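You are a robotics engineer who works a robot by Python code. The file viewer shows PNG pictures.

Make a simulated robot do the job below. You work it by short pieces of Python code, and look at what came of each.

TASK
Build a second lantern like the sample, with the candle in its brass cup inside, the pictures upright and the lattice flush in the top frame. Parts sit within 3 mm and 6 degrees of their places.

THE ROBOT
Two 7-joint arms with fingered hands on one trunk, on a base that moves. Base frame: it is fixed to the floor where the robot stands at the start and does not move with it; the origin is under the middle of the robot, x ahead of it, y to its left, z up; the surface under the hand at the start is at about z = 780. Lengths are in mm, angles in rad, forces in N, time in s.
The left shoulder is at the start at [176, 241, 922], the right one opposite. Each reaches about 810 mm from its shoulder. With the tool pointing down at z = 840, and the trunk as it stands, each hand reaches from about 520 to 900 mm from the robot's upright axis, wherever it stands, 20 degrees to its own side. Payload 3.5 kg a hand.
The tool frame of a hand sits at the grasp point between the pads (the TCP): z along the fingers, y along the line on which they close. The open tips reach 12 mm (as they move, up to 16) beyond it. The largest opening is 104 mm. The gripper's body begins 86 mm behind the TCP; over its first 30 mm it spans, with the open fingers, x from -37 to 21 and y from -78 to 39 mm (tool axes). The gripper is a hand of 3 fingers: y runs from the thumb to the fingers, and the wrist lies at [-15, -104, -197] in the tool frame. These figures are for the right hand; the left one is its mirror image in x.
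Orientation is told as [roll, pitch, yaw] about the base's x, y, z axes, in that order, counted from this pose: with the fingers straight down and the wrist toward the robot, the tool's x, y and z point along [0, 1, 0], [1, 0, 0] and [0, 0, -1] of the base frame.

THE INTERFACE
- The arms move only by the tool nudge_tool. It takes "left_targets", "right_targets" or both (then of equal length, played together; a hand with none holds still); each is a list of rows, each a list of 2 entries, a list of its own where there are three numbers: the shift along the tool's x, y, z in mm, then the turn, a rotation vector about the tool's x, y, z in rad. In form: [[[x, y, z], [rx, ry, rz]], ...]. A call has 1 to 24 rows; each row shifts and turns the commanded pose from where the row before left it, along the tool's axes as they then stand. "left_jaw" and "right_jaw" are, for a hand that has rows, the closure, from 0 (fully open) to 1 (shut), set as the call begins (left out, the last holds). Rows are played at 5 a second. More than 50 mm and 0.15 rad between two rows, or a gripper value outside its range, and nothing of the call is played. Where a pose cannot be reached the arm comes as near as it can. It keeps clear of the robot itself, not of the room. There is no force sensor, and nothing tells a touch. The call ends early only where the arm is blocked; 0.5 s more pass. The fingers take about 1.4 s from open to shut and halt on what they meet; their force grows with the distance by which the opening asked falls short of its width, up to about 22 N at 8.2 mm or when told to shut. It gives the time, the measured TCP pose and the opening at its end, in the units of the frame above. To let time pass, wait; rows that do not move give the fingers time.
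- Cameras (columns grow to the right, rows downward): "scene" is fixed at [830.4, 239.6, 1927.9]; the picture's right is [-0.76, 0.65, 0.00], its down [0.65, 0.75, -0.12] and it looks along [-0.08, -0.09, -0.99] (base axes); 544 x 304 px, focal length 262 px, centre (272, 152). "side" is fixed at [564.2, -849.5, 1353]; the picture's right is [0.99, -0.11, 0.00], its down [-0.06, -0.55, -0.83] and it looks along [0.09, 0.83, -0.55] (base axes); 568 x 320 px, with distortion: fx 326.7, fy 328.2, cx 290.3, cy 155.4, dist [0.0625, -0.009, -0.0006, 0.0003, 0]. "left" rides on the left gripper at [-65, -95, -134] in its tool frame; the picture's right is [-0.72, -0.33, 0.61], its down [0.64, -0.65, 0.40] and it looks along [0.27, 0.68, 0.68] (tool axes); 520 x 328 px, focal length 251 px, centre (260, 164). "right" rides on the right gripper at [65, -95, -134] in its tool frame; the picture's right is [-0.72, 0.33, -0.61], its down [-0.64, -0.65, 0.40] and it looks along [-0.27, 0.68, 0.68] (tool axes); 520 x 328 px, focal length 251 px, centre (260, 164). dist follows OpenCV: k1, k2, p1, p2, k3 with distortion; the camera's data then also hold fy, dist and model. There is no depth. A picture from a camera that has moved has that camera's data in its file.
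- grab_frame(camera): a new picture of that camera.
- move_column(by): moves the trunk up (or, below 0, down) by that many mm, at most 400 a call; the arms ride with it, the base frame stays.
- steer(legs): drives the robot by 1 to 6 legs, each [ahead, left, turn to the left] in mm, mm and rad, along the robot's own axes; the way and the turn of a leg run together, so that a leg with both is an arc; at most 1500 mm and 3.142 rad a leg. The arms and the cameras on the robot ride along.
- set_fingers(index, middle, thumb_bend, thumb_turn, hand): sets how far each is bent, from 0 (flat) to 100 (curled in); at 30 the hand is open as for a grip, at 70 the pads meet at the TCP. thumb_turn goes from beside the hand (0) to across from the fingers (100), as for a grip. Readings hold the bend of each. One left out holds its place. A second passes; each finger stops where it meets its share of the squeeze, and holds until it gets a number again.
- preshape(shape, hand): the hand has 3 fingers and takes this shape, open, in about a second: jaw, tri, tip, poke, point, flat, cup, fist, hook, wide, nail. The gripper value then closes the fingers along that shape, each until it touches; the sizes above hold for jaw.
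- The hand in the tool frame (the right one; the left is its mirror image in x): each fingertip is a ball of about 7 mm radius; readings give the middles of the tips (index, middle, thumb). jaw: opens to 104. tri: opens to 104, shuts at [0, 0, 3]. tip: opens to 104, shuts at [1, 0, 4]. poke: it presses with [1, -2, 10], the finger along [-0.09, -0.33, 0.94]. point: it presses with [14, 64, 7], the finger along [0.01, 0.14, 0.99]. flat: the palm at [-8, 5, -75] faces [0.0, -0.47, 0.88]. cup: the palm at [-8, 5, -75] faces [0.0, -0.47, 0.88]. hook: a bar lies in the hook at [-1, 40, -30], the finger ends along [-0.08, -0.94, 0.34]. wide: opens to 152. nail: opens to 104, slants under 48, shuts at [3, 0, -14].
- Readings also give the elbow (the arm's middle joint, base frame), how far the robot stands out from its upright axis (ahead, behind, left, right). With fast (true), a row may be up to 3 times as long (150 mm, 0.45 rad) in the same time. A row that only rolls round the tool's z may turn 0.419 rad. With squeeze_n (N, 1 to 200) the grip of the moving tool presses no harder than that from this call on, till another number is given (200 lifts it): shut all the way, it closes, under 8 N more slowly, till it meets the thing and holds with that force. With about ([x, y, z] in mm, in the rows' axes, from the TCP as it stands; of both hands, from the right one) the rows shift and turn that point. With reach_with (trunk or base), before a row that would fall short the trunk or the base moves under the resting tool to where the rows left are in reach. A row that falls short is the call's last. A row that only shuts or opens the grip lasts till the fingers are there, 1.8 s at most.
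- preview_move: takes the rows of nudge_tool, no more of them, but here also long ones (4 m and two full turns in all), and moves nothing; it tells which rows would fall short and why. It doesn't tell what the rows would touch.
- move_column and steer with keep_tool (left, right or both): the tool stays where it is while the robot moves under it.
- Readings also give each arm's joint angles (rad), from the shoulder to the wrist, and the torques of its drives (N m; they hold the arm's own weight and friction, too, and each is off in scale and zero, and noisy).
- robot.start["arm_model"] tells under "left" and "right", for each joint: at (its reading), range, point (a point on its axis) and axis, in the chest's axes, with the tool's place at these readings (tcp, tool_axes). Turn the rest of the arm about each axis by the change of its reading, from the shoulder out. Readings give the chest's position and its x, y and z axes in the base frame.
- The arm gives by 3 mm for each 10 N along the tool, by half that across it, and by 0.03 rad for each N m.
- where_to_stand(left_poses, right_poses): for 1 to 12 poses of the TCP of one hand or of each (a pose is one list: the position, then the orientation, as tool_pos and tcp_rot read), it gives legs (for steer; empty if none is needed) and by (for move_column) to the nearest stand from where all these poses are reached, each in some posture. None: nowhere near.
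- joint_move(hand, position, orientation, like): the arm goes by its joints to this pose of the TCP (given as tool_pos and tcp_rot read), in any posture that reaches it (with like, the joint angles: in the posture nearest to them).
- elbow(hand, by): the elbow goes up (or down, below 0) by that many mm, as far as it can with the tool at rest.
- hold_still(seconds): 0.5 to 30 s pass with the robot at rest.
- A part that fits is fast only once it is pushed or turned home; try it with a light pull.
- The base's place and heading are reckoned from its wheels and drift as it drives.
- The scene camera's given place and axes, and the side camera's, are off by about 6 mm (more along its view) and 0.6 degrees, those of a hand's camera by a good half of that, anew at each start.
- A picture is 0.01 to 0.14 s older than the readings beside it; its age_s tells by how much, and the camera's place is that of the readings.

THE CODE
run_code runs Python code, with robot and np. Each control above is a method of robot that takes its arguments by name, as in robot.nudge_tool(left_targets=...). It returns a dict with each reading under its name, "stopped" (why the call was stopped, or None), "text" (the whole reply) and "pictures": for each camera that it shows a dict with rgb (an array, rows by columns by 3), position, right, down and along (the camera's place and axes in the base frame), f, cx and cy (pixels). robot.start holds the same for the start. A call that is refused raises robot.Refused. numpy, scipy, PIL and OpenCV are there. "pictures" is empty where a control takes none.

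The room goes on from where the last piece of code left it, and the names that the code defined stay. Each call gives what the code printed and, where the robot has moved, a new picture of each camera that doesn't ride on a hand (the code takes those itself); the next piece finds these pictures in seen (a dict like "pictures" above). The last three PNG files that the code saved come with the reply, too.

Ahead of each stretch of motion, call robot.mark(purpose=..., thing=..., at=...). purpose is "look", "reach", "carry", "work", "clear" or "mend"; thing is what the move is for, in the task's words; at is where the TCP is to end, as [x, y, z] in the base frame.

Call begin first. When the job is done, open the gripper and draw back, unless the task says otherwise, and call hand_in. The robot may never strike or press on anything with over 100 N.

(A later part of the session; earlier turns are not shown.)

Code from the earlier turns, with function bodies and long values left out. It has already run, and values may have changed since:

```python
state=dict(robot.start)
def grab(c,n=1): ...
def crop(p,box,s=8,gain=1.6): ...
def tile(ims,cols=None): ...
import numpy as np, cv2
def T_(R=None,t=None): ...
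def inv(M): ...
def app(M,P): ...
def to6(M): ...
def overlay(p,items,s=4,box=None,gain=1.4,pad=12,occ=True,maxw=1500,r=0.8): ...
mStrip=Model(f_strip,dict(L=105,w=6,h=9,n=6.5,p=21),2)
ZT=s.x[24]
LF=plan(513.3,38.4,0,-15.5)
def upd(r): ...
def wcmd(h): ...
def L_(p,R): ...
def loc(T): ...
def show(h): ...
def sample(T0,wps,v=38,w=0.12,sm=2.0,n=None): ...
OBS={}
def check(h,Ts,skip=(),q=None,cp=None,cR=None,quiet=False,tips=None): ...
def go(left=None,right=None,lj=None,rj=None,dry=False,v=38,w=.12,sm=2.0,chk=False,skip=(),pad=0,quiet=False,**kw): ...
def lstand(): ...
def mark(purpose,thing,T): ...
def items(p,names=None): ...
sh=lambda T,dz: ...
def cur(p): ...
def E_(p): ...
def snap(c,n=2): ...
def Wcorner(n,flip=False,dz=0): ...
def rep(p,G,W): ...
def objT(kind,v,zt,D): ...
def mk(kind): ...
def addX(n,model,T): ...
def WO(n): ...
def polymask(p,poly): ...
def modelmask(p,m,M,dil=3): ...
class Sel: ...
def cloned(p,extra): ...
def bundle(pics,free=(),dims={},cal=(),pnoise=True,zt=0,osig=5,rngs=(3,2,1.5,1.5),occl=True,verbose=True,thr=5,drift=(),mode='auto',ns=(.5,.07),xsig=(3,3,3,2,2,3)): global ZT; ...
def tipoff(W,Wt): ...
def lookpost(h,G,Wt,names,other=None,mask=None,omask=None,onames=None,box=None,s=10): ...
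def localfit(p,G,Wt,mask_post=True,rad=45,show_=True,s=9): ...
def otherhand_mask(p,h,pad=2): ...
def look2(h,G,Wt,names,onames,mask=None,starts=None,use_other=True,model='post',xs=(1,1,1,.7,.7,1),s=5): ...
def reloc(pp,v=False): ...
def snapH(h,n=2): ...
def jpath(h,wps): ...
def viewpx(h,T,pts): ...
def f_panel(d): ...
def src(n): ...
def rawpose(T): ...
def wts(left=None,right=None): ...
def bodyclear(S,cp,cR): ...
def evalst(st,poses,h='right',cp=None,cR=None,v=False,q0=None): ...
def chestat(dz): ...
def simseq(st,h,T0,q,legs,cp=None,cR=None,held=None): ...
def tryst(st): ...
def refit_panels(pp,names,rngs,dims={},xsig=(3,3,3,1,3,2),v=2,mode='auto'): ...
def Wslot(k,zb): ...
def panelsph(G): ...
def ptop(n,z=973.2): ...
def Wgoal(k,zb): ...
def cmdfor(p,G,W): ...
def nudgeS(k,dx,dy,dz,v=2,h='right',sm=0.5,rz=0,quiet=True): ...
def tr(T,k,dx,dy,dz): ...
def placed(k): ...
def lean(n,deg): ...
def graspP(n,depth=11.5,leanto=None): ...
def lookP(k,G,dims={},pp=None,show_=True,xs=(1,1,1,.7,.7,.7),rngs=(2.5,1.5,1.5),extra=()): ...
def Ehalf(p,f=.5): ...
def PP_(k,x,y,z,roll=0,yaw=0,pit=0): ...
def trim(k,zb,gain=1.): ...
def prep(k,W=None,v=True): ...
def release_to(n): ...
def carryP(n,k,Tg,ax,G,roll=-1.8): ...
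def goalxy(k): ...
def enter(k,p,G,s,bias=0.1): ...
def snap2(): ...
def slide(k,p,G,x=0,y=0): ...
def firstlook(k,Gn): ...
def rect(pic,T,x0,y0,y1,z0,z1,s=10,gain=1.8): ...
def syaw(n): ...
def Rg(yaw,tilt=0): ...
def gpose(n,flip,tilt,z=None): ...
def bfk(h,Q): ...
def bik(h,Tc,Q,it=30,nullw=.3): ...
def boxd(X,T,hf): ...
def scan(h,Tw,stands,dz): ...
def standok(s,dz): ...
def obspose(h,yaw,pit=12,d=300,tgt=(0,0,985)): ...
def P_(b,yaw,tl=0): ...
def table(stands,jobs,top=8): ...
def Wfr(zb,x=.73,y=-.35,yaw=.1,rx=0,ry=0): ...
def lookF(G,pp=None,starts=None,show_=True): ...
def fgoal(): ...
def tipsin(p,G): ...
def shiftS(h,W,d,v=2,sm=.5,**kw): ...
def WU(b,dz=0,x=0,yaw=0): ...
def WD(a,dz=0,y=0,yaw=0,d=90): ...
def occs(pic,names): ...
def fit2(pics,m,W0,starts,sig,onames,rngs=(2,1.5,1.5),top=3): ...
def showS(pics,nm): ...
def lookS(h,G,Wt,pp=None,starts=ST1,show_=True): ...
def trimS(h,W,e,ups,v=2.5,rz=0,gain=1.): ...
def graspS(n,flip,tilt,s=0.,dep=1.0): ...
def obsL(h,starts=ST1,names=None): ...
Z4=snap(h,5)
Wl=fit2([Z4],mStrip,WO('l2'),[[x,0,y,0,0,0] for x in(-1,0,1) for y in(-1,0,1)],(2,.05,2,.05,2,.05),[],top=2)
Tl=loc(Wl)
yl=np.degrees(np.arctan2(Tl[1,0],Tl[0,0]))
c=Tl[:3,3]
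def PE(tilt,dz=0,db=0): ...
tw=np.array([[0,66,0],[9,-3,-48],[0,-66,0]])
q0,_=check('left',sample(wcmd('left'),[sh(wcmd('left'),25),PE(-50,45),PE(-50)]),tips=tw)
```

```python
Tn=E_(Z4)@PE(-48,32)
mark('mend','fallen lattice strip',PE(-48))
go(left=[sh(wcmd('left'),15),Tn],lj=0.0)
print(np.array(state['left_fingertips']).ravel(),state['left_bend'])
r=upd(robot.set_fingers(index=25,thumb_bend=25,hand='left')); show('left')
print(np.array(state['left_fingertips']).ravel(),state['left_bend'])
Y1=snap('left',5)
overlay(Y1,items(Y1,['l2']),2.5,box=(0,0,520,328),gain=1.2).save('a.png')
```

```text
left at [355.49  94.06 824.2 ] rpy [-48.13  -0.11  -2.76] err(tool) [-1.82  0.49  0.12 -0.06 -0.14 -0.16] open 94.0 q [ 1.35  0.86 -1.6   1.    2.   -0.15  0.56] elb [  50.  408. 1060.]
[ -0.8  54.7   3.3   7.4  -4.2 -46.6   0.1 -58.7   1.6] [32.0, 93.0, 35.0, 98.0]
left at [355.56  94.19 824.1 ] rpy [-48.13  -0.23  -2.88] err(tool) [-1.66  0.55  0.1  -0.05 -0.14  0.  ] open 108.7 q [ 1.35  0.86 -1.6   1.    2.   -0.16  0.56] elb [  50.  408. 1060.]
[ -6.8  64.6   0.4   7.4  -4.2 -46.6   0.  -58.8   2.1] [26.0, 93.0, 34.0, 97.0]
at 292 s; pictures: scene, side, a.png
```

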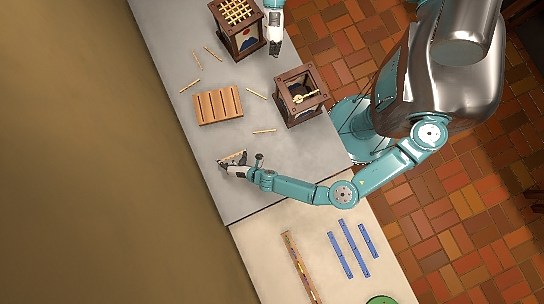

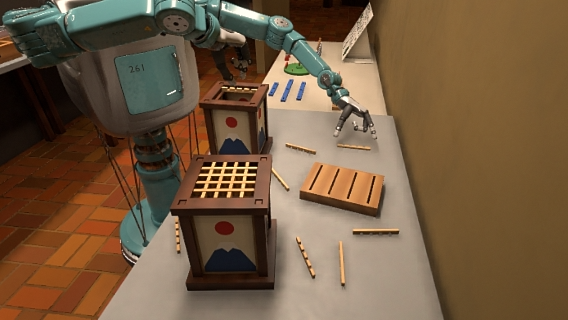

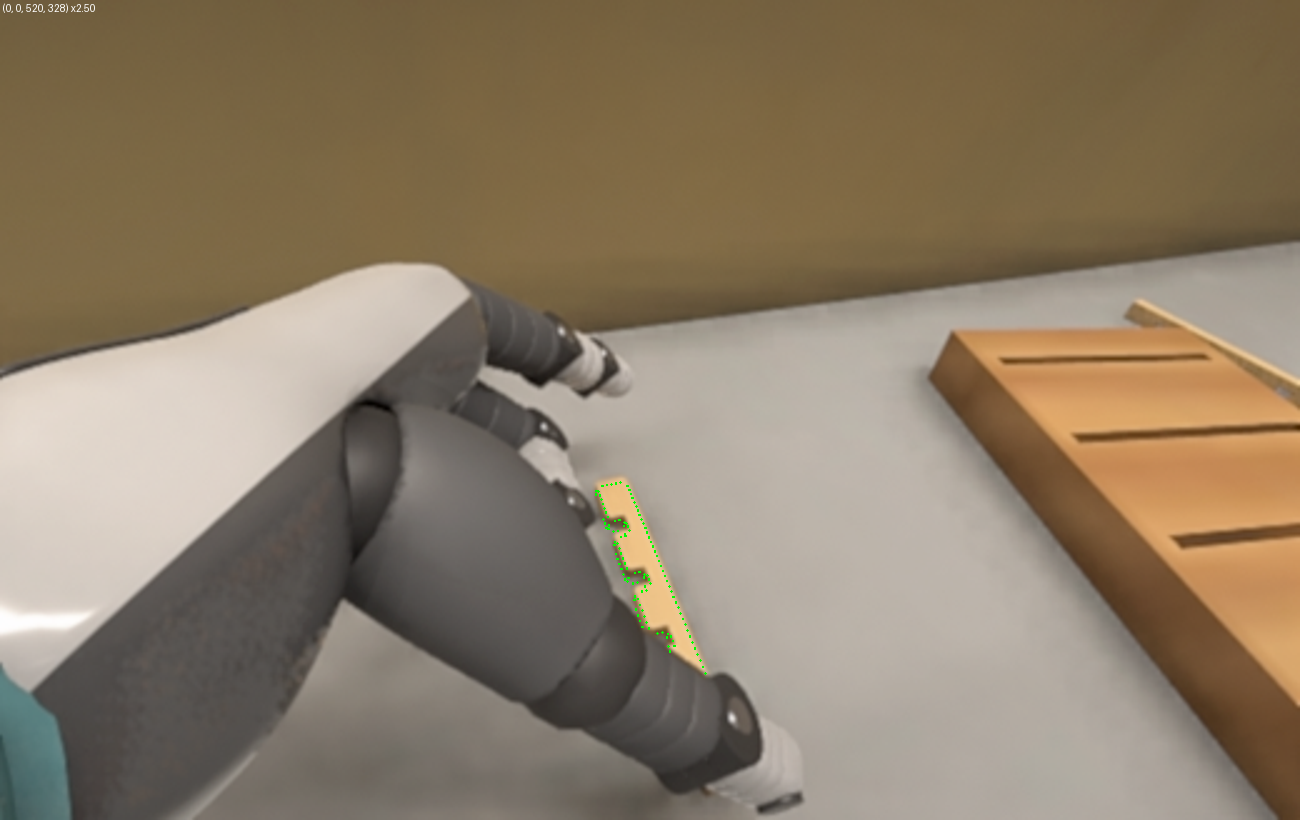

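```python
r=upd(robot.set_fingers(index=24,thumb_bend=20,hand='left')); show('left')
print(np.array(state['left_fingertips']).ravel(),state['left_bend'])
Y1=snap('left',5)
Wl=fit2([Y1],mStrip,WO('l2'),[[x,0,y,0,0,0] for x in(-2,0,2) for y in(-1,0,1)],(2,.05,2,.05,1,.05),[],top=3); print(to6(loc(Wl)))
overlay(Y1,items(Y1,['l2']),5,gain=1.2,pad=25).save('a.png')
print(tipsin(Y1,inv(cur(Y1))@Wl))
```

```text
left at [355.56  94.19 824.1 ] rpy [-48.13  -0.23  -2.88] err(tool) [-1.66  0.55  0.1  -0.05 -0.14  0.  ] open 116.8 q [ 1.35  0.86 -1.6   1.    2.   -0.16  0.56] elb [  50.  408. 1060.]
[ -6.9  66.4  -0.1   7.4  -4.2 -46.6  -0.6 -65.6  -0.8] [26.0, 93.0, 22.0, 97.0]
   [63.] [ 2.25 -0.   -0.49 -0.   -0.06 -0.  ]
   [54.5] [-1.35 -0.   -0.51 -0.    0.05 -0.  ]
   [53.7] [-1.73 -0.   -0.54 -0.    0.09 -0.  ]
[356.7   91.11 783.93 -89.99   2.21  -2.21]
[[ 64.99 -44.13  -0.66]
 [-66.99 -39.45   4.26]]
at 294 s; pictures: scene, side, a.png
```

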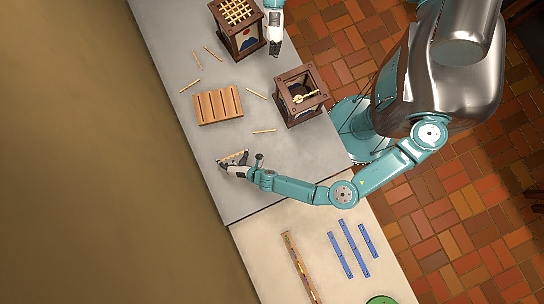

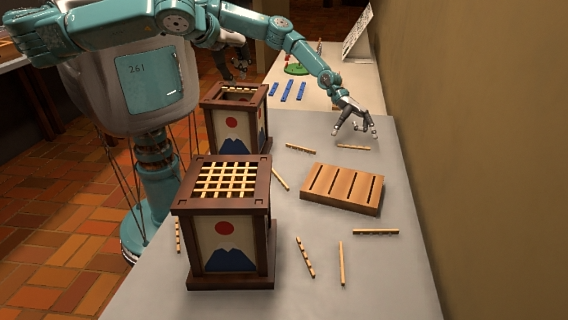

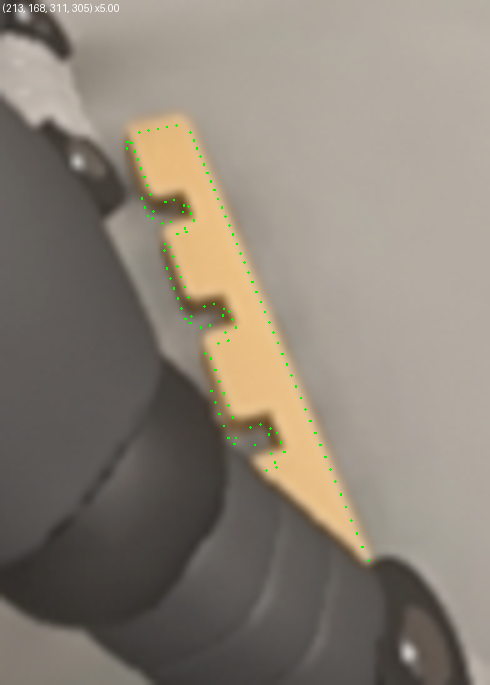

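```python
addX('l2','strip',Wl); Tl=loc(Wl); c=Tl[:3,3]; yl=np.degrees(np.arctan2(Tl[1,0],Tl[0,0]))
ti=np.array([-6.8,60,1.7]); tt=np.array([0,-60,1.6]); yy=(ti-tt)/np.linalg.norm(ti-tt); zz=np.array([0,0,1.]); zz-=yy*(zz@yy); zz/=np.linalg.norm(zz)
PT=T_(np.c_[np.cross(yy,zz),yy,zz],(ti+tt)/2)
def PE2(tilt,dz=0): return L_(np.array([c[0],c[1],ZT+7.5+dz])+1.3*Tl[:3,2]*[1,1,0],Rg(yl,tilt))@inv(PT)
Tg=E_(Y1)@PE2(-48)
print(app(inv(Wl)@PE2(-48),[ti,tt]), app(inv(Wl)@PE2(-48),Y1['tips'][[0,2]]))
go(left=[(sh(Tg,8),12),(Tg,3)],sm=1.5)
Y2=snap('left',5)
Wl2=fit2([Y2],mStrip,WO('l2'),[[x,0,y,0,0,0] for x in(-2,0,2) for y in(-1,0,1)],(2,.05,2,.05,1,.05),[],top=3); print(to6(loc(Wl2)))
print(app(inv(Wl2)@cur(Y2),[ti,tt]), tipsin(Y2,inv(cur(Y2))@Wl2))
overlay(Y2,items(Y2,['l2']),4,box=(190,110,380,328),gain=1.2).save('a.png')
```

```text
[[ 60.1   -4.45   1.3 ]
 [-60.1   -4.45   1.3 ]] [[ 66.49  -5.46   2.82]
 [-65.66  -6.73   2.47]]
left at [356.09  93.83 787.5 ] rpy [-47.73   2.06  -0.64] err(tool) [-1.77 -0.2   1.61 -0.19  0.14  0.25] open 116.2 q [ 1.24  0.78 -1.49  0.87  2.04 -0.18  0.48] elb [  47.  387. 1033.]
   [75.3] [-1.2  -0.   -0.38 -0.   -0.12 -0.  ]
   [72.4] [-0.83 -0.01 -0.31 -0.   -0.21 -0.  ]
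   [65.9] [ 2.15 -0.01 -0.32 -0.   -0.18 -0.  ]
[355.48  90.79 783.93 -90.     2.12  -2.12]
[[ 60.96  -4.61   0.12]
 [-59.23  -4.03   0.56]] [[ 64.76  -5.16   0.71]
 [-67.2   -6.44   1.87]]
at 296 s; pictures: scene, side, a.png
```

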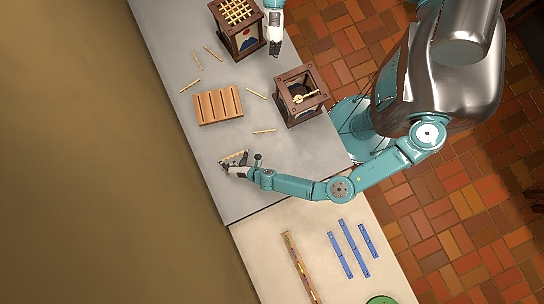

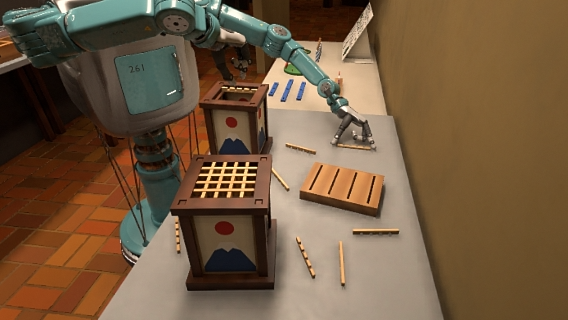

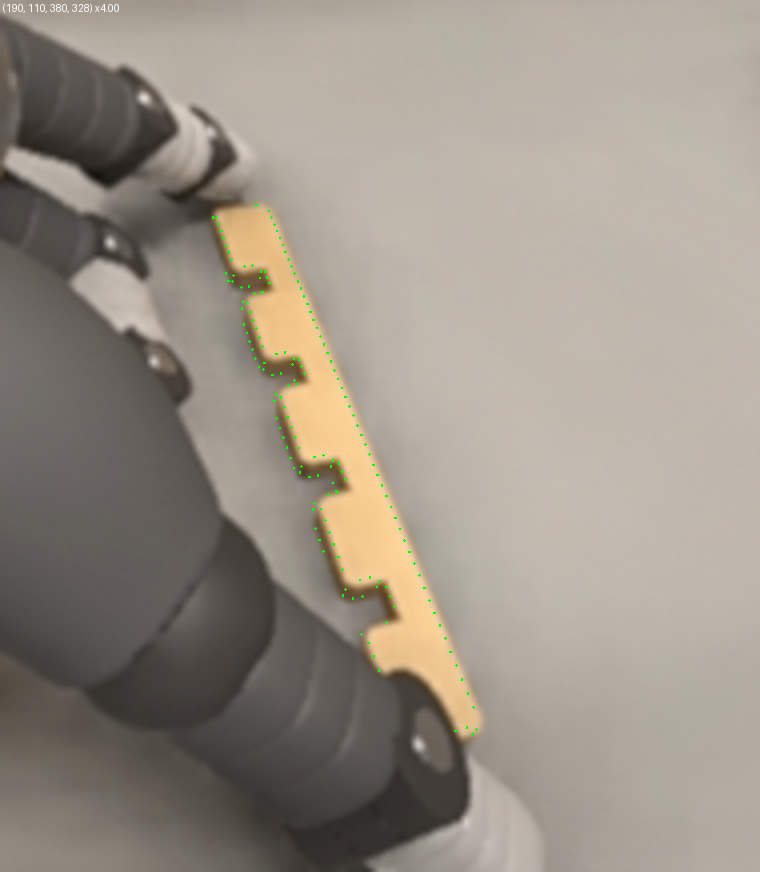

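```python
print(Y2['tips'].ravel())
r=upd(robot.set_fingers(index=38,thumb_bend=40,hand='left')); show('left')
print(np.array(state['left_fingertips']).ravel(),state['left_bend'])
Y3=snap('left',5)
Wl3=fit2([Y3],mStrip,Wl2,[[x,0,y,0,0,0] for x in(-2,0,2) for y in(-1,0,1)],(2,.3,2,3,1,.3),[],top=3); print(to6(loc(Wl3))); addX('l2','strip',Wl3)
print(tipsin(Y3,inv(cur(Y3))@Wl3))
overlay(Y3,items(Y3,['l2']),4,box=(190,110,380,328),gain=1.2).save('a.png')
```

```text
[ -7.   63.8   0.9   7.4  -4.2 -46.6  -0.5 -68.   -1. ]
left at [356.25  93.98 787.6 ] rpy [-47.84   2.06  -0.81] err(tool) [-1.74 -0.05  1.43 -0.06  0.03  0.37] open 104.3 q [ 1.24  0.78 -1.49  0.87  2.04 -0.18  0.48] elb [  47.  387. 1033.]
[ -6.6  58.    1.7   7.4  -4.2 -46.6  -0.8 -61.1   1.7] [32.0, 93.0, 33.0, 97.0]
   [75.2] [-0.48 -0.14 -0.05 -4.85  0.27 -0.02]
   [68.1] [ 2.04  0.03 -0.2  -4.41  0.35  0.01]
   [66.8] [ 2.66 -0.13 -0.06 -3.85  0.32 -0.01]
[355.    90.76 784.07 -94.84   2.43  -2.28]
[[ 59.48  -4.35   0.27]
 [-59.76  -4.41  -0.44]]
at 297 s; pictures: scene, side, a.png
```

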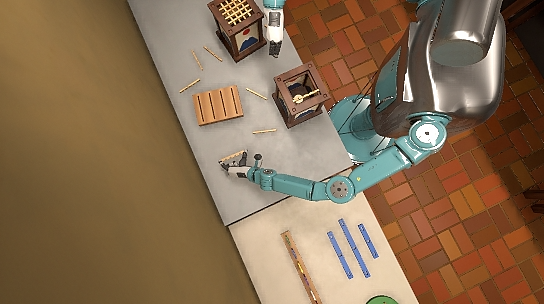

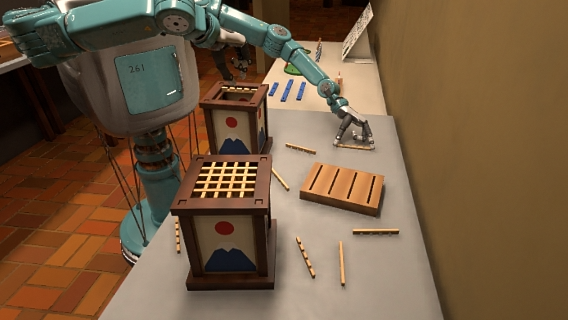

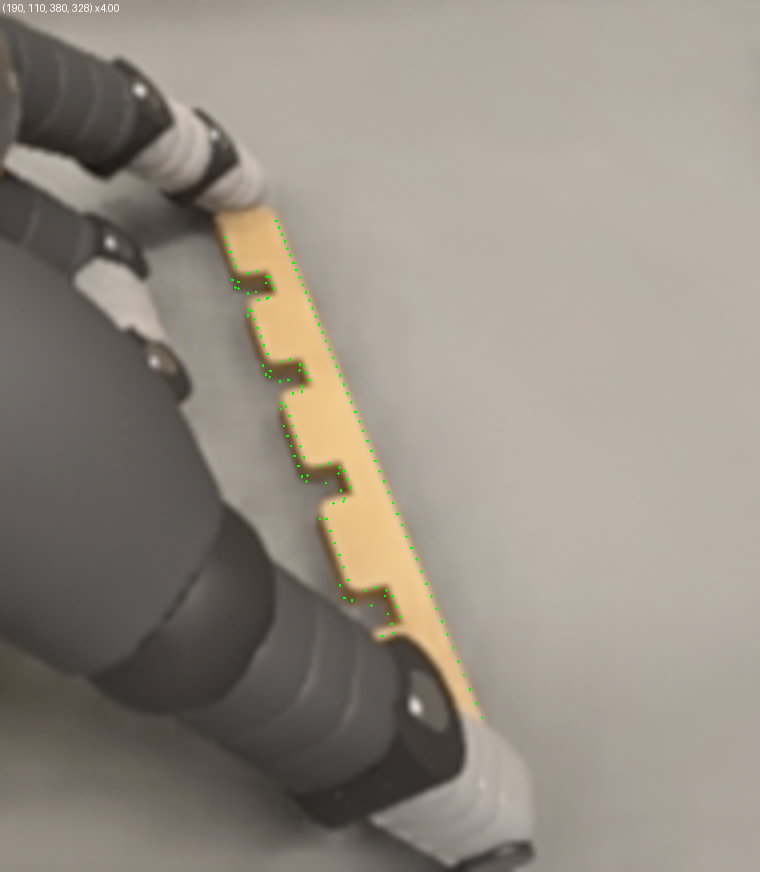

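```python
Gl=inv(cur(Y3))@fit2([Y3],mStrip,Wl2,[[0,0,0,0,0,0]],(2,.05,2,.05,1,.05),[],top=1)
go(left=[(sh(wcmd('left'),7),3)],sm=1)
Y4=snap('left',5)
W4=fit2([Y4],mStrip,cur(Y4)@Gl,[[0,y,0,0,0,0] for y in(0,3,7)],(1,2,1,1,1,1),[],top=3); addX('l2','strip',W4); print(to6(loc(W4)))
print(tipsin(Y4,inv(cur(Y4))@W4),Y4['tips'].ravel())
overlay(Y4,items(Y4,['l2']),4,box=(190,110,380,328),gain=1.2).save('a.png')
```

```text
[64.6] [-0.5  -0.   -0.01 -0.    0.26 -0.  ]
left at [356.94  95.46 792.9 ] rpy [-47.84   2.06  -0.81] err(tool) [ 0.49  0.7   1.45 -0.06  0.03  0.37] open 99.8 q [ 1.27  0.79 -1.53  0.9   2.02 -0.17  0.52] elb [  49.  392. 1036.]
   [57.5] [-0.4   3.85  0.66 -0.43  0.14  0.61]
   [51.4] [-0.22  5.12  0.16 -0.33 -0.06  0.23]
   [13.1] [ 0.86 -0.93  0.83 -0.13 -0.06 -0.26]
[355.6   92.54 785.95 -90.36   2.93  -1.93]
[[ 53.7   -6.43  -1.57]
 [-61.39 -10.39  -0.29]] [ -5.5  51.9   4.5   7.4  -4.2 -46.6  -2.2 -63.1  -0.6]
at 298 s; pictures: scene, side, a.png
```

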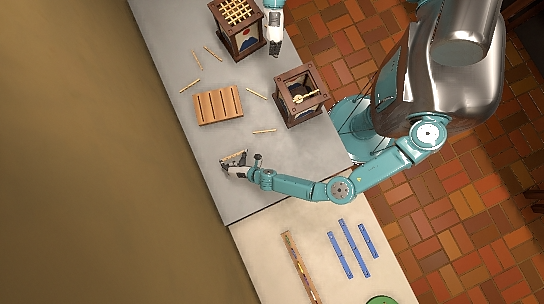

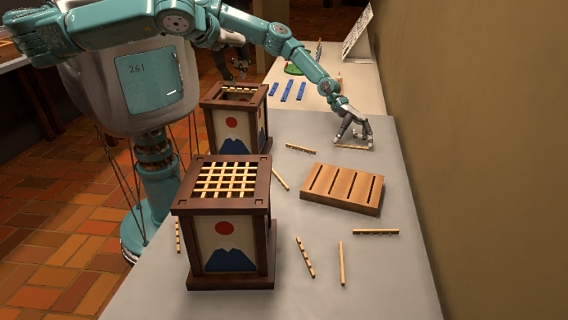

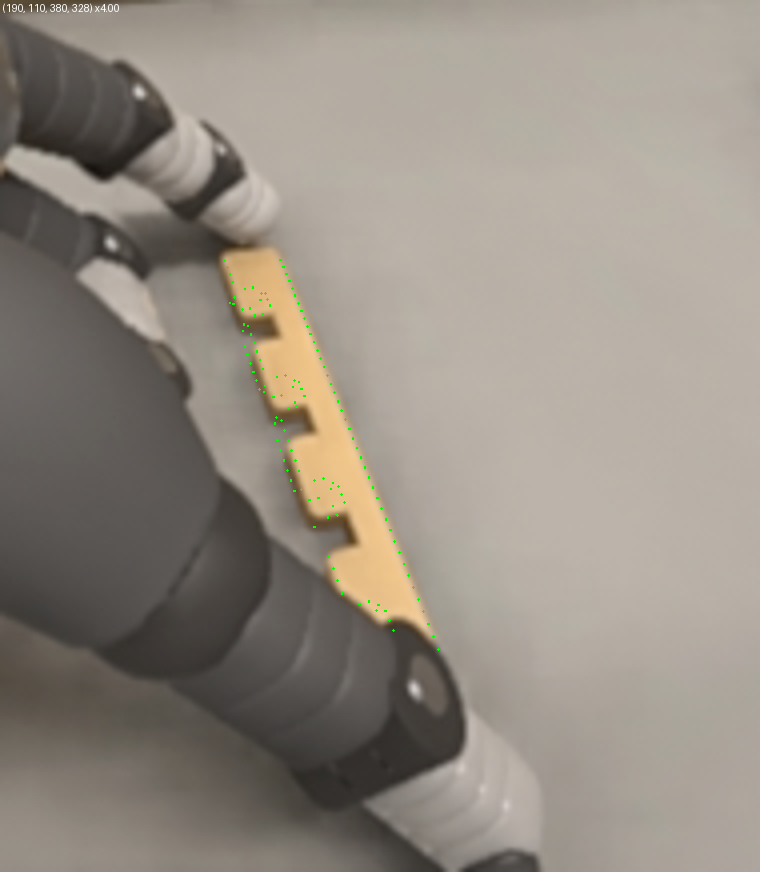

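```python
W4=fit2([Y4],mStrip,Wl3,[[x,0,y,4.8,0,0] for x in(-10,-8,-6,-4,-2) for y in(-1,1,3)],(2,1,2,1,1,1),[],top=4); addX('l2','strip',W4); print(to6(loc(W4)))
print(tipsin(Y4,inv(cur(Y4))@W4),Y4['tips'].ravel())
Y4b=snap('left',5); print(Y4b['tips'].ravel(), state['left_bend'])
tile([overlay(Y4,items(Y4,['l2']),4,box=(190,110,380,328),gain=1.2),crop(grab('side',4),(315,110,395,160),10,1.2)]).save('a.png')
```

```text
[63.5] [-5.4  -0.93  1.37  4.09 -0.3   0.13]
   [63.3] [-5.8  -1.1   1.4   4.1  -0.29  0.13]
   [58.5] [-2.06 -1.    1.36  4.18 -0.31 -0.29]
   [53.6] [-8.88 -0.59  1.19  4.33 -0.18  0.02]
[349.68  92.47 784.88 -90.75   2.21  -2.  ]
[[ 59.64  -7.04  -1.67]
 [-55.39 -12.02   0.41]] [ -5.5  51.9   4.5   7.4  -4.2 -46.6  -2.2 -63.1  -0.6]
[ -5.5  51.9   4.5   7.4  -4.2 -46.6  -2.2 -63.1  -0.6] [36.0, 93.0, 11.0, 98.0]
at 298 s; pictures: a.png
```

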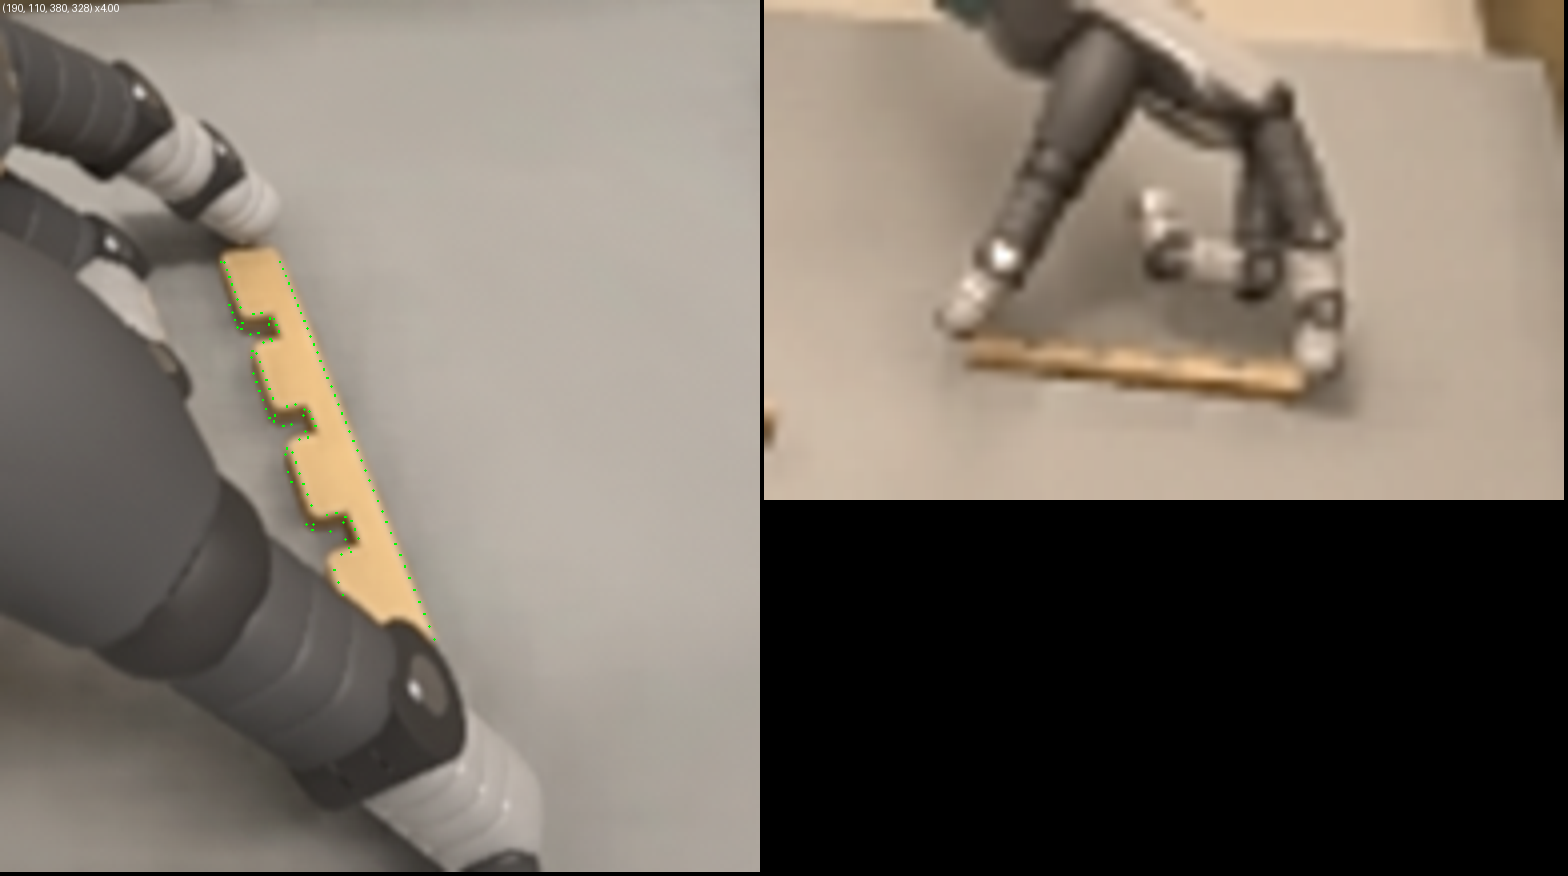

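```python
T=sh(wcmd('left'),16); T[:3,3]+=LF[:3,:3]@[-26,0,0]
T2=sh(wcmd('left'),10)
go(left=[(T2,8),(T,14)],sm=1,squeeze_n=12)
r=upd(robot.set_fingers(index=12,thumb_bend=46,hand='left')); show('left')
print(np.array(state['left_fingertips']).ravel(),state['left_bend'])
Y5=snap('left',5); print(Y5['tips'].ravel())
W5=fit2([Y5],mStrip,Wl,[[x,0,y,0,0,0] for x in(-10,-8,-6,-4,-2) for y in(-1,1,3)],(2,.05,2,.05,1,.05),[],top=4); addX('l2','strip',W5); print(to6(loc(W5)))
print(tipsin(Y5,inv(cur(Y5))@W5))
tile([overlay(Y5,items(Y5,['l2']),3,box=(150,60,380,328),gain=1.2),crop(grab('side',4),(315,100,395,160),10,1.2)]).save('a.png')
```

```text
left at [330.09  95.58 809.2 ] rpy [-48.07   2.29  -0.59] err(tool) [ 0.37 -0.16  1.19 -0.08 -0.2   0.05] open 99.8 q [ 1.66  0.83 -2.24  1.16  2.06  0.11  0.92] elb [  64.  395. 1105.]
left at [329.97  95.65 808.9 ] rpy [-47.84   2.35  -0.7 ] err(tool) [ 0.64 -0.28  1.34  0.04  0.03  0.08] open 123.9 q [ 1.65  0.83 -2.23  1.15  2.06  0.1   0.92] elb [  64.  395. 1105.]
[ -8.6  78.1  -7.2   7.4  -4.2 -46.6  -1.3 -60.4   0.8] [15.0, 93.0, 15.0, 97.0]
[ -8.6  78.1  -7.2   7.4  -4.2 -46.6  -1.3 -60.4   0.8]
   [72.3] [-7.12 -0.    0.   -0.    0.03 -0.  ]
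   [65.5] [-10.22  -0.    -0.05  -0.     0.1    0.  ]
   [60.7] [-3.69 -0.   -0.04 -0.    0.08 -0.  ]
   [60.6] [-2.81  0.   -0.08 -0.    0.12 -0.  ]
[349.59  91.46 783.93 -89.99   2.23  -2.23]
[[ 59.21 -33.29   5.76]
 [-79.48 -28.15  -0.56]]
at 300 s; pictures: scene, side, a.png
```

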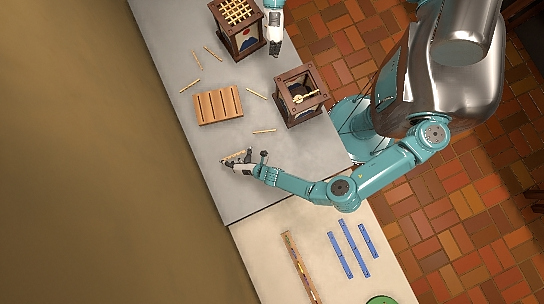

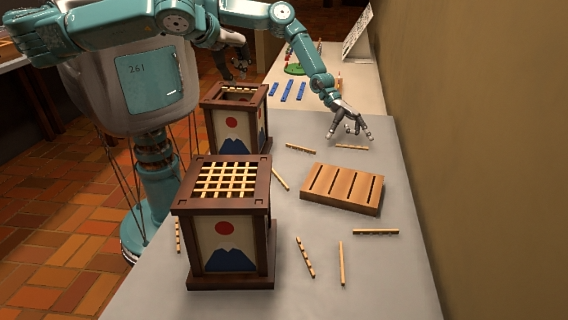

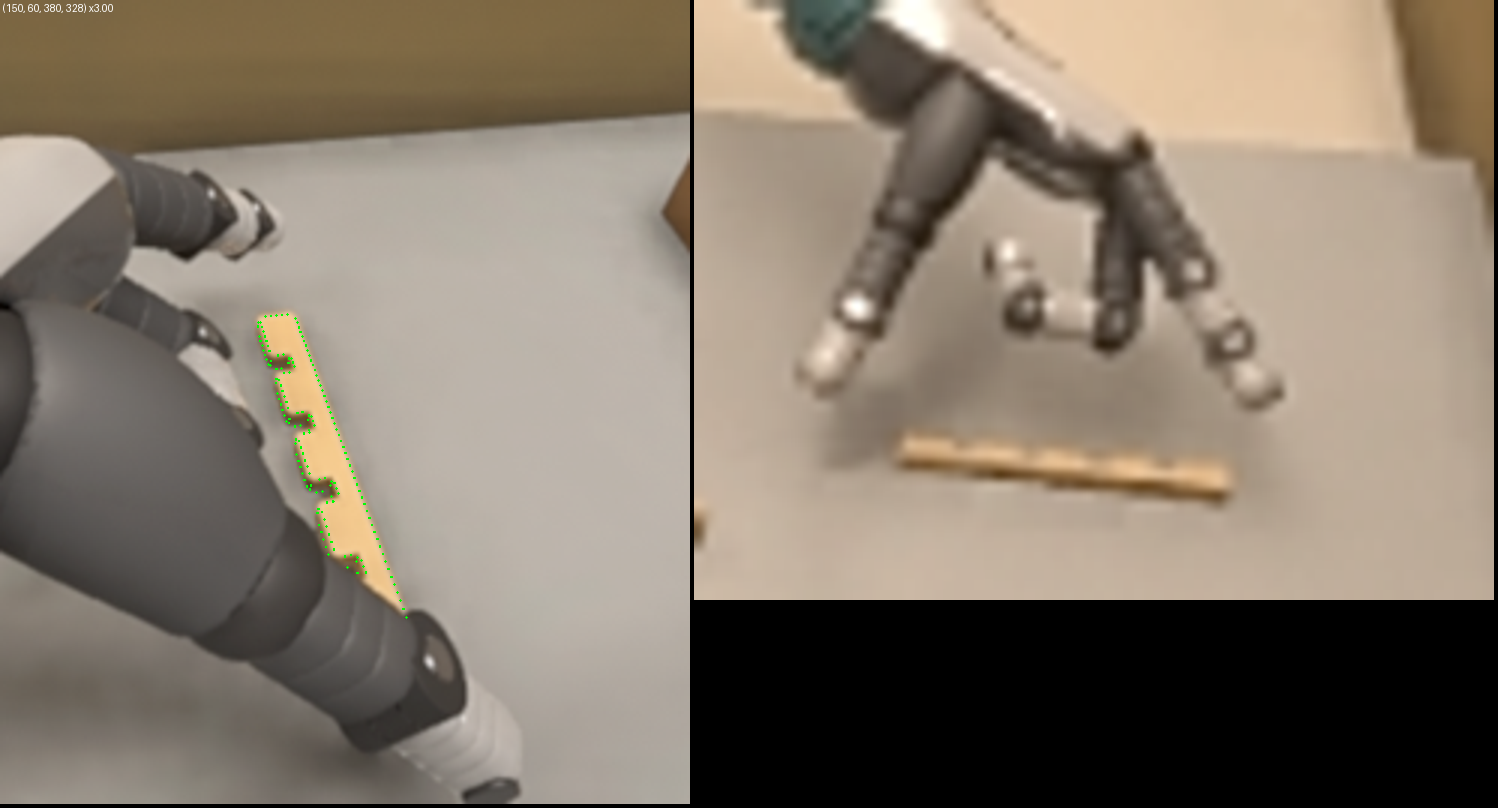

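```python
r=upd(robot.set_fingers(thumb_bend=40,hand='left')); show('left')
print(np.array(state['left_fingertips']).ravel(),state['left_bend'])
Y6=snap('left',5); print(Y6['tips'].ravel())
print(tipsin(Y6,inv(cur(Y6))@W5))
tile([overlay(Y6,items(Y6,['l2']),3,box=(150,60,380,328),gain=1.2),crop(grab('side',6),(315,100,395,160),10,1.2)]).save('a.png')
```

```text
left at [330.    95.55 808.9 ] rpy [-47.84   2.35  -0.7 ] err(tool) [ 0.58 -0.24  1.41  0.04  0.03  0.08] open 131.8 q [ 1.65  0.83 -2.23  1.15  2.06  0.1   0.92] elb [  64.  395. 1105.]
[ -8.6  83.4 -10.5   7.4  -4.2 -46.6  -1.2 -62.9   0.4] [13.0, 93.0, 26.0, 97.0]
[ -8.6  83.4 -10.5   7.4  -4.2 -46.6  -1.2 -62.9   0.4]
[[ 64.51 -35.29   8.36]
 [-81.96 -28.45  -0.33]]
at 302 s; pictures: scene, side, a.png
```

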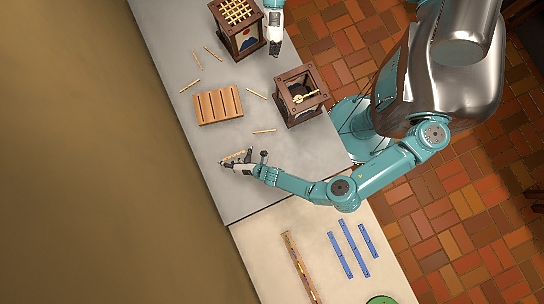

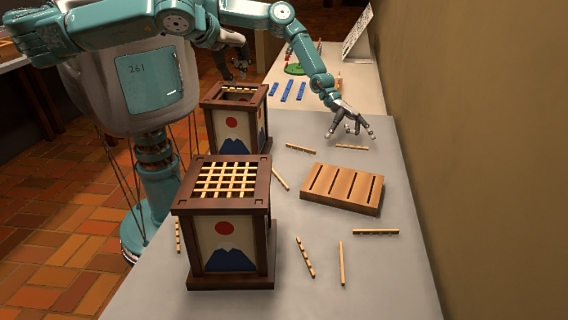

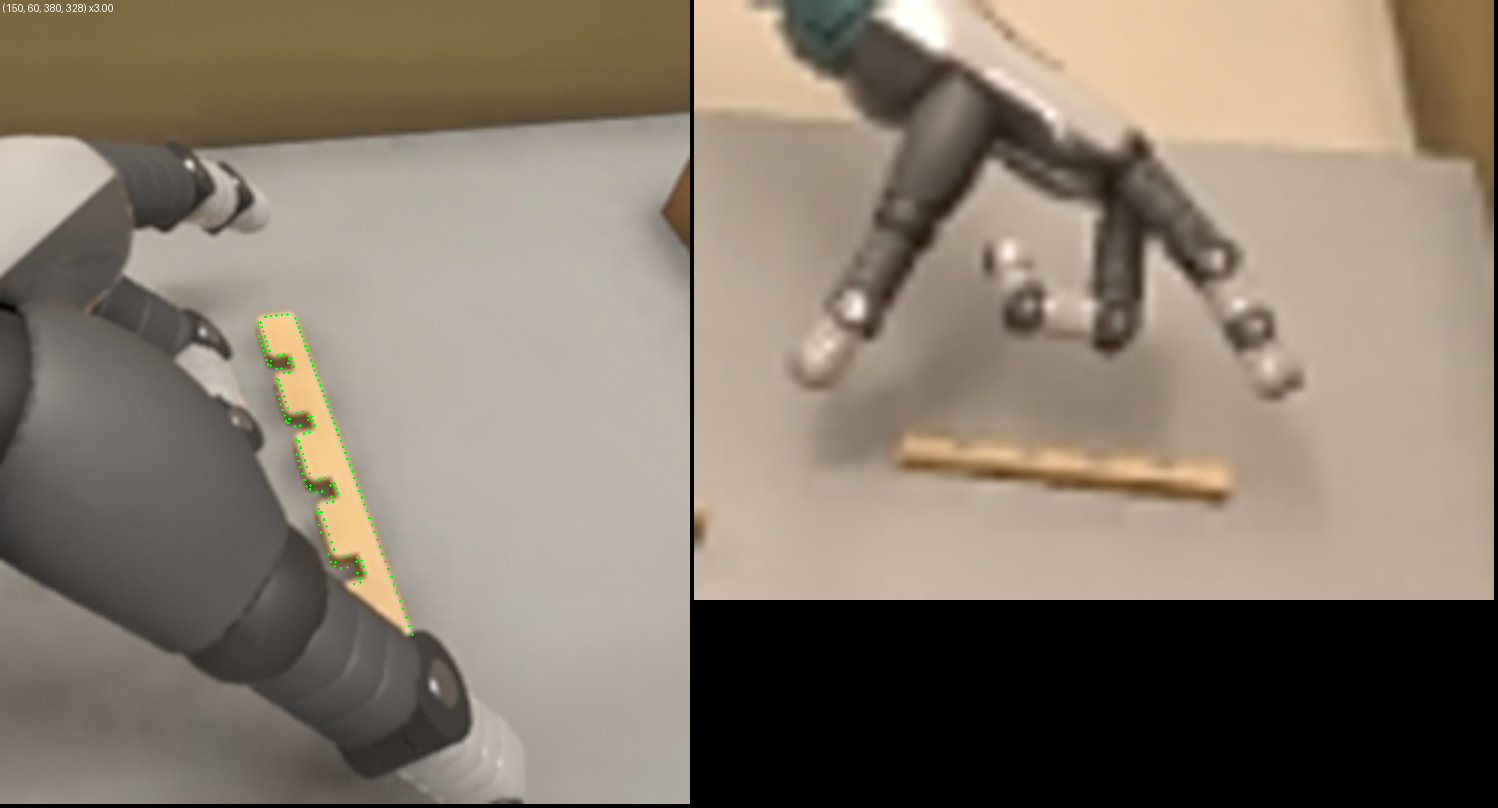

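```python
print(r['text'][:1500])
r=upd(robot.hold_still(seconds=1.5))
print(np.array(state['left_fingertips']).ravel(),state['left_bend'])
```

```text
time_s: 301.6
left_tool_pos: [848.4, 26.2, 808.9]
left_tcp_rot: [-0.835, 0.041, -0.314]
left_opening: 131.8
left_shape: fingers
left_bend: [13.0, 93.0, 26.0, 97.0]
left_fingertips: [[-8.6, 83.4, -10.5], [7.4, -4.2, -46.6], [-1.2, -62.9, 0.4]]
left_joint angles: [1.653, 0.829, -2.234, 1.154, 2.056, 0.101, 0.915]
left_joint torques: [12.58, 0.08, 4.14, -1.83, 0.07, 0.79, -0.09]
left_elbow: [684.0, 391.5, 1105.4]
right_tool_pos: [516.8, -105.0, 1083.1]
right_tcp_rot: [0.001, -0.21, 0.755]
right_opening: 18.0
right_shape: tip
right_bend: [63.0, 93.0, 63.0, 100.0]
right_fingertips: [[0.3, 16.2, 3.9], [-9.4, -4.3, -47.1], [0.5, -17.2, 3.1]]
right_joint angles: [1.874, 0.253, -1.393, 0.941, 2.238, -1.299, -0.96]
right_joint torques: [16.85, 1.47, 7.01, 0.53, 0.56, 0.3, -0.09]
right_elbow: [165.3, -130.6, 1185.6]
trunk travel left (down, up): [-243.0, 511.0]
robot x, y, heading: [148.1, 348.3, -0.891]
stands out: [770.0, 240.0, 521.0, 360.0]
chest position: [187.9, 294.7, 1148.3]
chest axes: [[0.6209, -0.7634, -0.178], [0.7758, 0.631, 0.0], [0.1123, -0.1381, 0.984]]
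[ -8.3  81.8 -10.2   7.4  -4.2 -46.6  -2.8 -47.6   2.9] [14.0, 93.0, 43.0, 97.0]
at 303 s; pictures: scene, side
```

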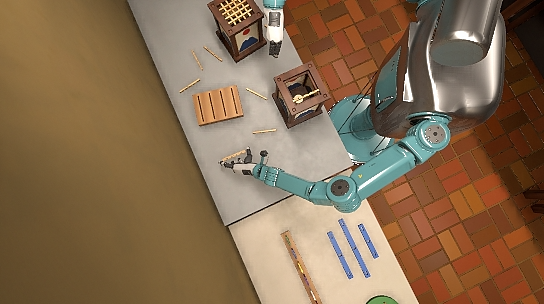

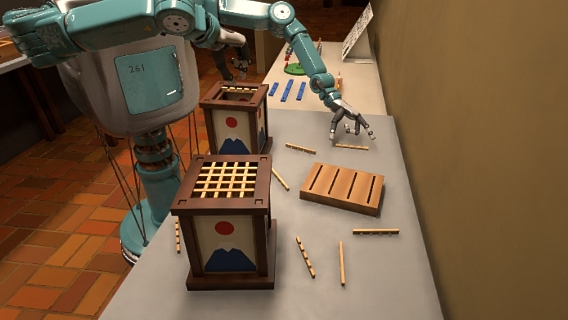

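```python
Y6=snap('left',5); print(Y6['tips'].ravel())
print(tipsin(Y6,inv(cur(Y6))@W5))
tile([overlay(Y6,items(Y6,['l2']),3,box=(150,60,380,328),gain=1.2),crop(grab('side',8),(315,100,395,160),10,1.2)]).save('a.png')
```

```text
[ -8.3  81.8 -10.2   7.4  -4.2 -46.6  -2.8 -47.6   2.9]
[[ 62.9  -34.97   8.28]
 [-66.6  -27.38  -2.68]]
at 303 s; pictures: a.png
```

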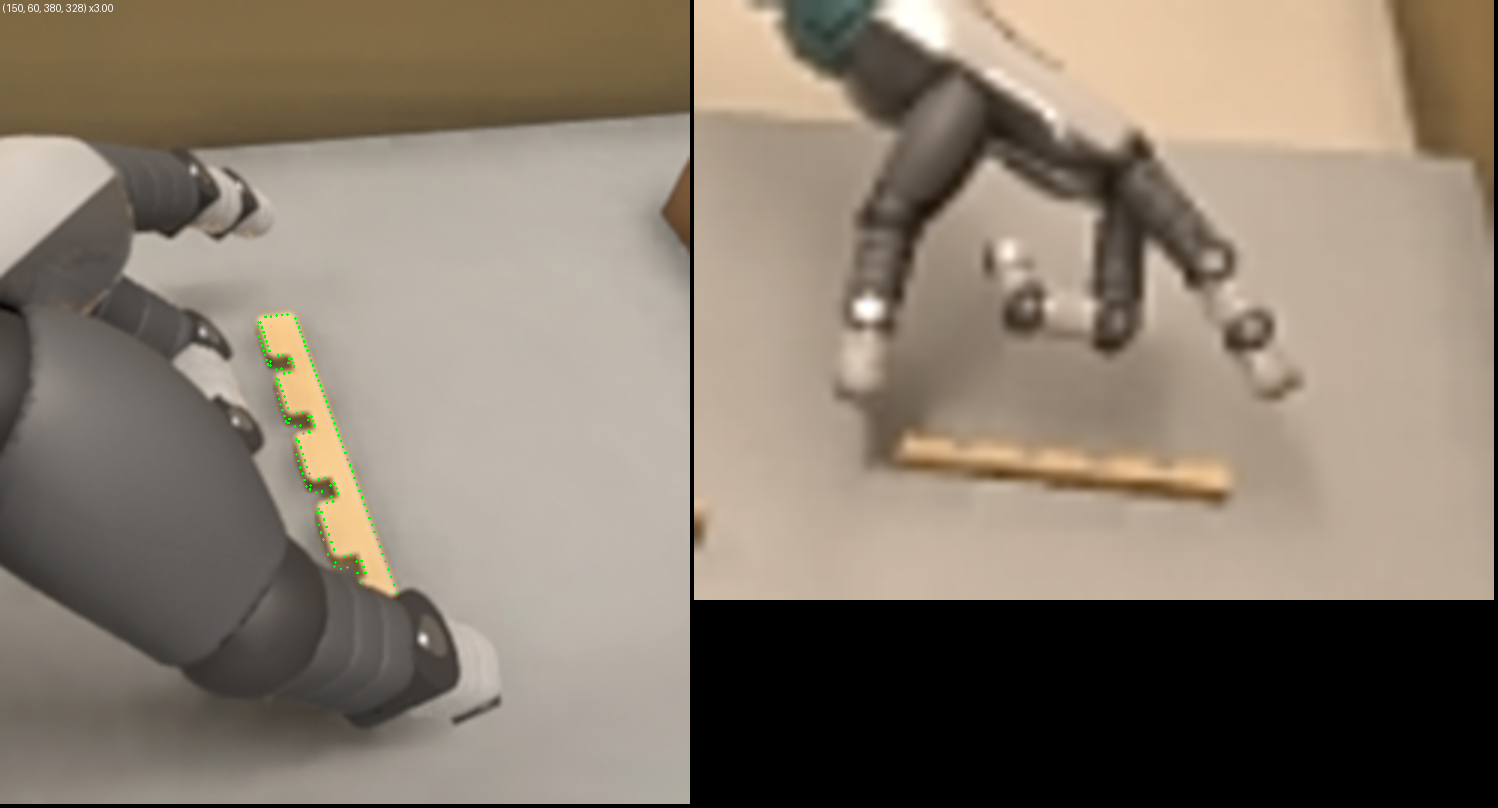

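```python
Tl=loc(W5); c=Tl[:3,3]; yl=np.degrees(np.arctan2(Tl[1,0],Tl[0,0]))
ti=np.array([-7.6,71.5,-3.6]); tt=np.array([-2.8,-47.6,2.9]); yy=(ti-tt)/np.linalg.norm(ti-tt); zz=np.array([0,0,1.]); zz-=yy*(zz@yy); zz/=np.linalg.norm(zz)
PT=T_(np.c_[np.cross(yy,zz),yy,zz],(ti+tt)/2)
def PE2(tilt,dz=0,da=-2.5): return L_(np.array([c[0],c[1],ZT+7.1+dz])+0.6*Tl[:3,2]*[1,1,0]+da*Tl[:3,0],Rg(yl,tilt))@inv(PT)
Tg=E_(Y6)@PE2(-41)
print(app(inv(W5)@PE2(-41),[ti,tt]), app(inv(W5)@PE2(-41),Y6['tips'][[0,2]]))
q,_=check('left',sample(wcmd('left'),[(sh(Tg,8),10),(Tg,3)]),tips=Y6['tips'])
for a_,b_,y_,tl in((320,200,-20,44),(325,190,-25,44)):
    Te=L_([a_,b_,ZT+8],Rg(y_,tl))@inv(PT)
    q2,_=check('left',sample(Tg,[sh(Tg,7),sh(Te,7),Te]),tips=Y6['tips'],q=q)
    Tn=L_([a_,b_,ZT+12],Rg(y_-90,20))
    q2,_=check('left',sample(Te,[sh(Te,40),sh(Tn,40),Tn]),tips=tw,q=q2)
go(left=[(sh(Tg,8),10),(Tg,3)],sm=1.5)
Y7=snap('left',5)
W7=fit2([Y7],mStrip,W5,[[x,0,y,0,0,0] for x in(-2,0,2) for y in(-1,0,1)],(2,.05,2,.05,1,.05),[],top=3); print(to6(loc(W7))); addX('l2','strip',W7)
print(app(inv(W7)@cur(Y7),[ti,tt]), tipsin(Y7,inv(cur(Y7))@W7),Y7['tips'].ravel())
tile([overlay(Y7,items(Y7,['l2']),3,box=(150,60,380,328),gain=1.2),crop(grab('side',8),(315,105,395,165),10,1.2)]).save('a.png')
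```

```text
[[ 57.19  -4.04   0.6 ]
 [-62.19  -4.05   0.6 ]] [[ 67.85  -8.78   4.34]
 [-62.19  -4.05   0.6 ]]
left 8 rows ikerr 0 margin (np.float64(0.33), 3, 0) q [ 1.53  0.8  -2.02  1.02  1.93 -0.1   0.85] elb [  63.  388. 1084.] {('table', 'hand'): (1, 7, 20)}
left 15 rows ikerr 960 margin (np.float64(0.0), 3, 2) q [ 0.84  0.38 -0.51  1.22  2.81  1.47 -2.82] elb [-13. 321. 936.] {('table', 'hand'): (0, 14, 20), ('lantern', 'arm'): (49, 14, 3)}
left 18 rows ikerr 586 margin (np.float64(0.0), 3, 12) q [ 1.49  0.86 -1.77  0.75  2.54 -0.94 -1.99] elb [  60.  404. 1084.] {('table', 'hand'): (4, 17, 12), ('lantern', 'arm'): (47, 0, 3)}
left 15 rows ikerr 931 margin (np.float64(0.0), 3, 2) q [ 0.84  0.41 -0.54  1.24  2.86  1.41 -2.85] elb [-11. 327. 937.] {('table', 'hand'): (0, 14, 20)}
left 18 rows ikerr 549 margin (np.float64(0.0), 3, 11) q [ 1.45  0.73 -1.68  0.5   2.51 -1.11 -2.11] elb [  62.  368. 1071.] {('table', 'hand'): (4, 17, 12), ('lantern', 'arm'): (50, 0, 3)}
left at [335.25  95.83 786.1 ] rpy [-41.2    3.72  -2.88] err(tool) [-1.02  0.41  0.9  -0.29 -0.3  -0.03] open 117.9 q [ 1.53  0.79 -2.03  1.02  1.97 -0.09  0.83] elb [  62.  386. 1083.]
   [79.2] [-0.07 -0.   -0.25 -0.   -0.01 -0.  ]
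   [69.9] [-2.73 -0.   -0.26 -0.    0.02 -0.  ]
   [69.2] [-2.29 -0.   -0.26 -0.    0.01 -0.  ]
[349.5   91.21 783.93 -90.     2.22  -2.22]
[[ 57.52  -4.62   0.75]
 [-61.86  -4.41   0.18]] [[ 68.34 -10.74   4.05]
 [-64.95  -4.54   0.11]] [ -9.6  81.9 -10.9   7.4  -4.2 -46.6  -2.8 -50.7   3. ]
at 305 s; pictures: scene, side, a.png
```

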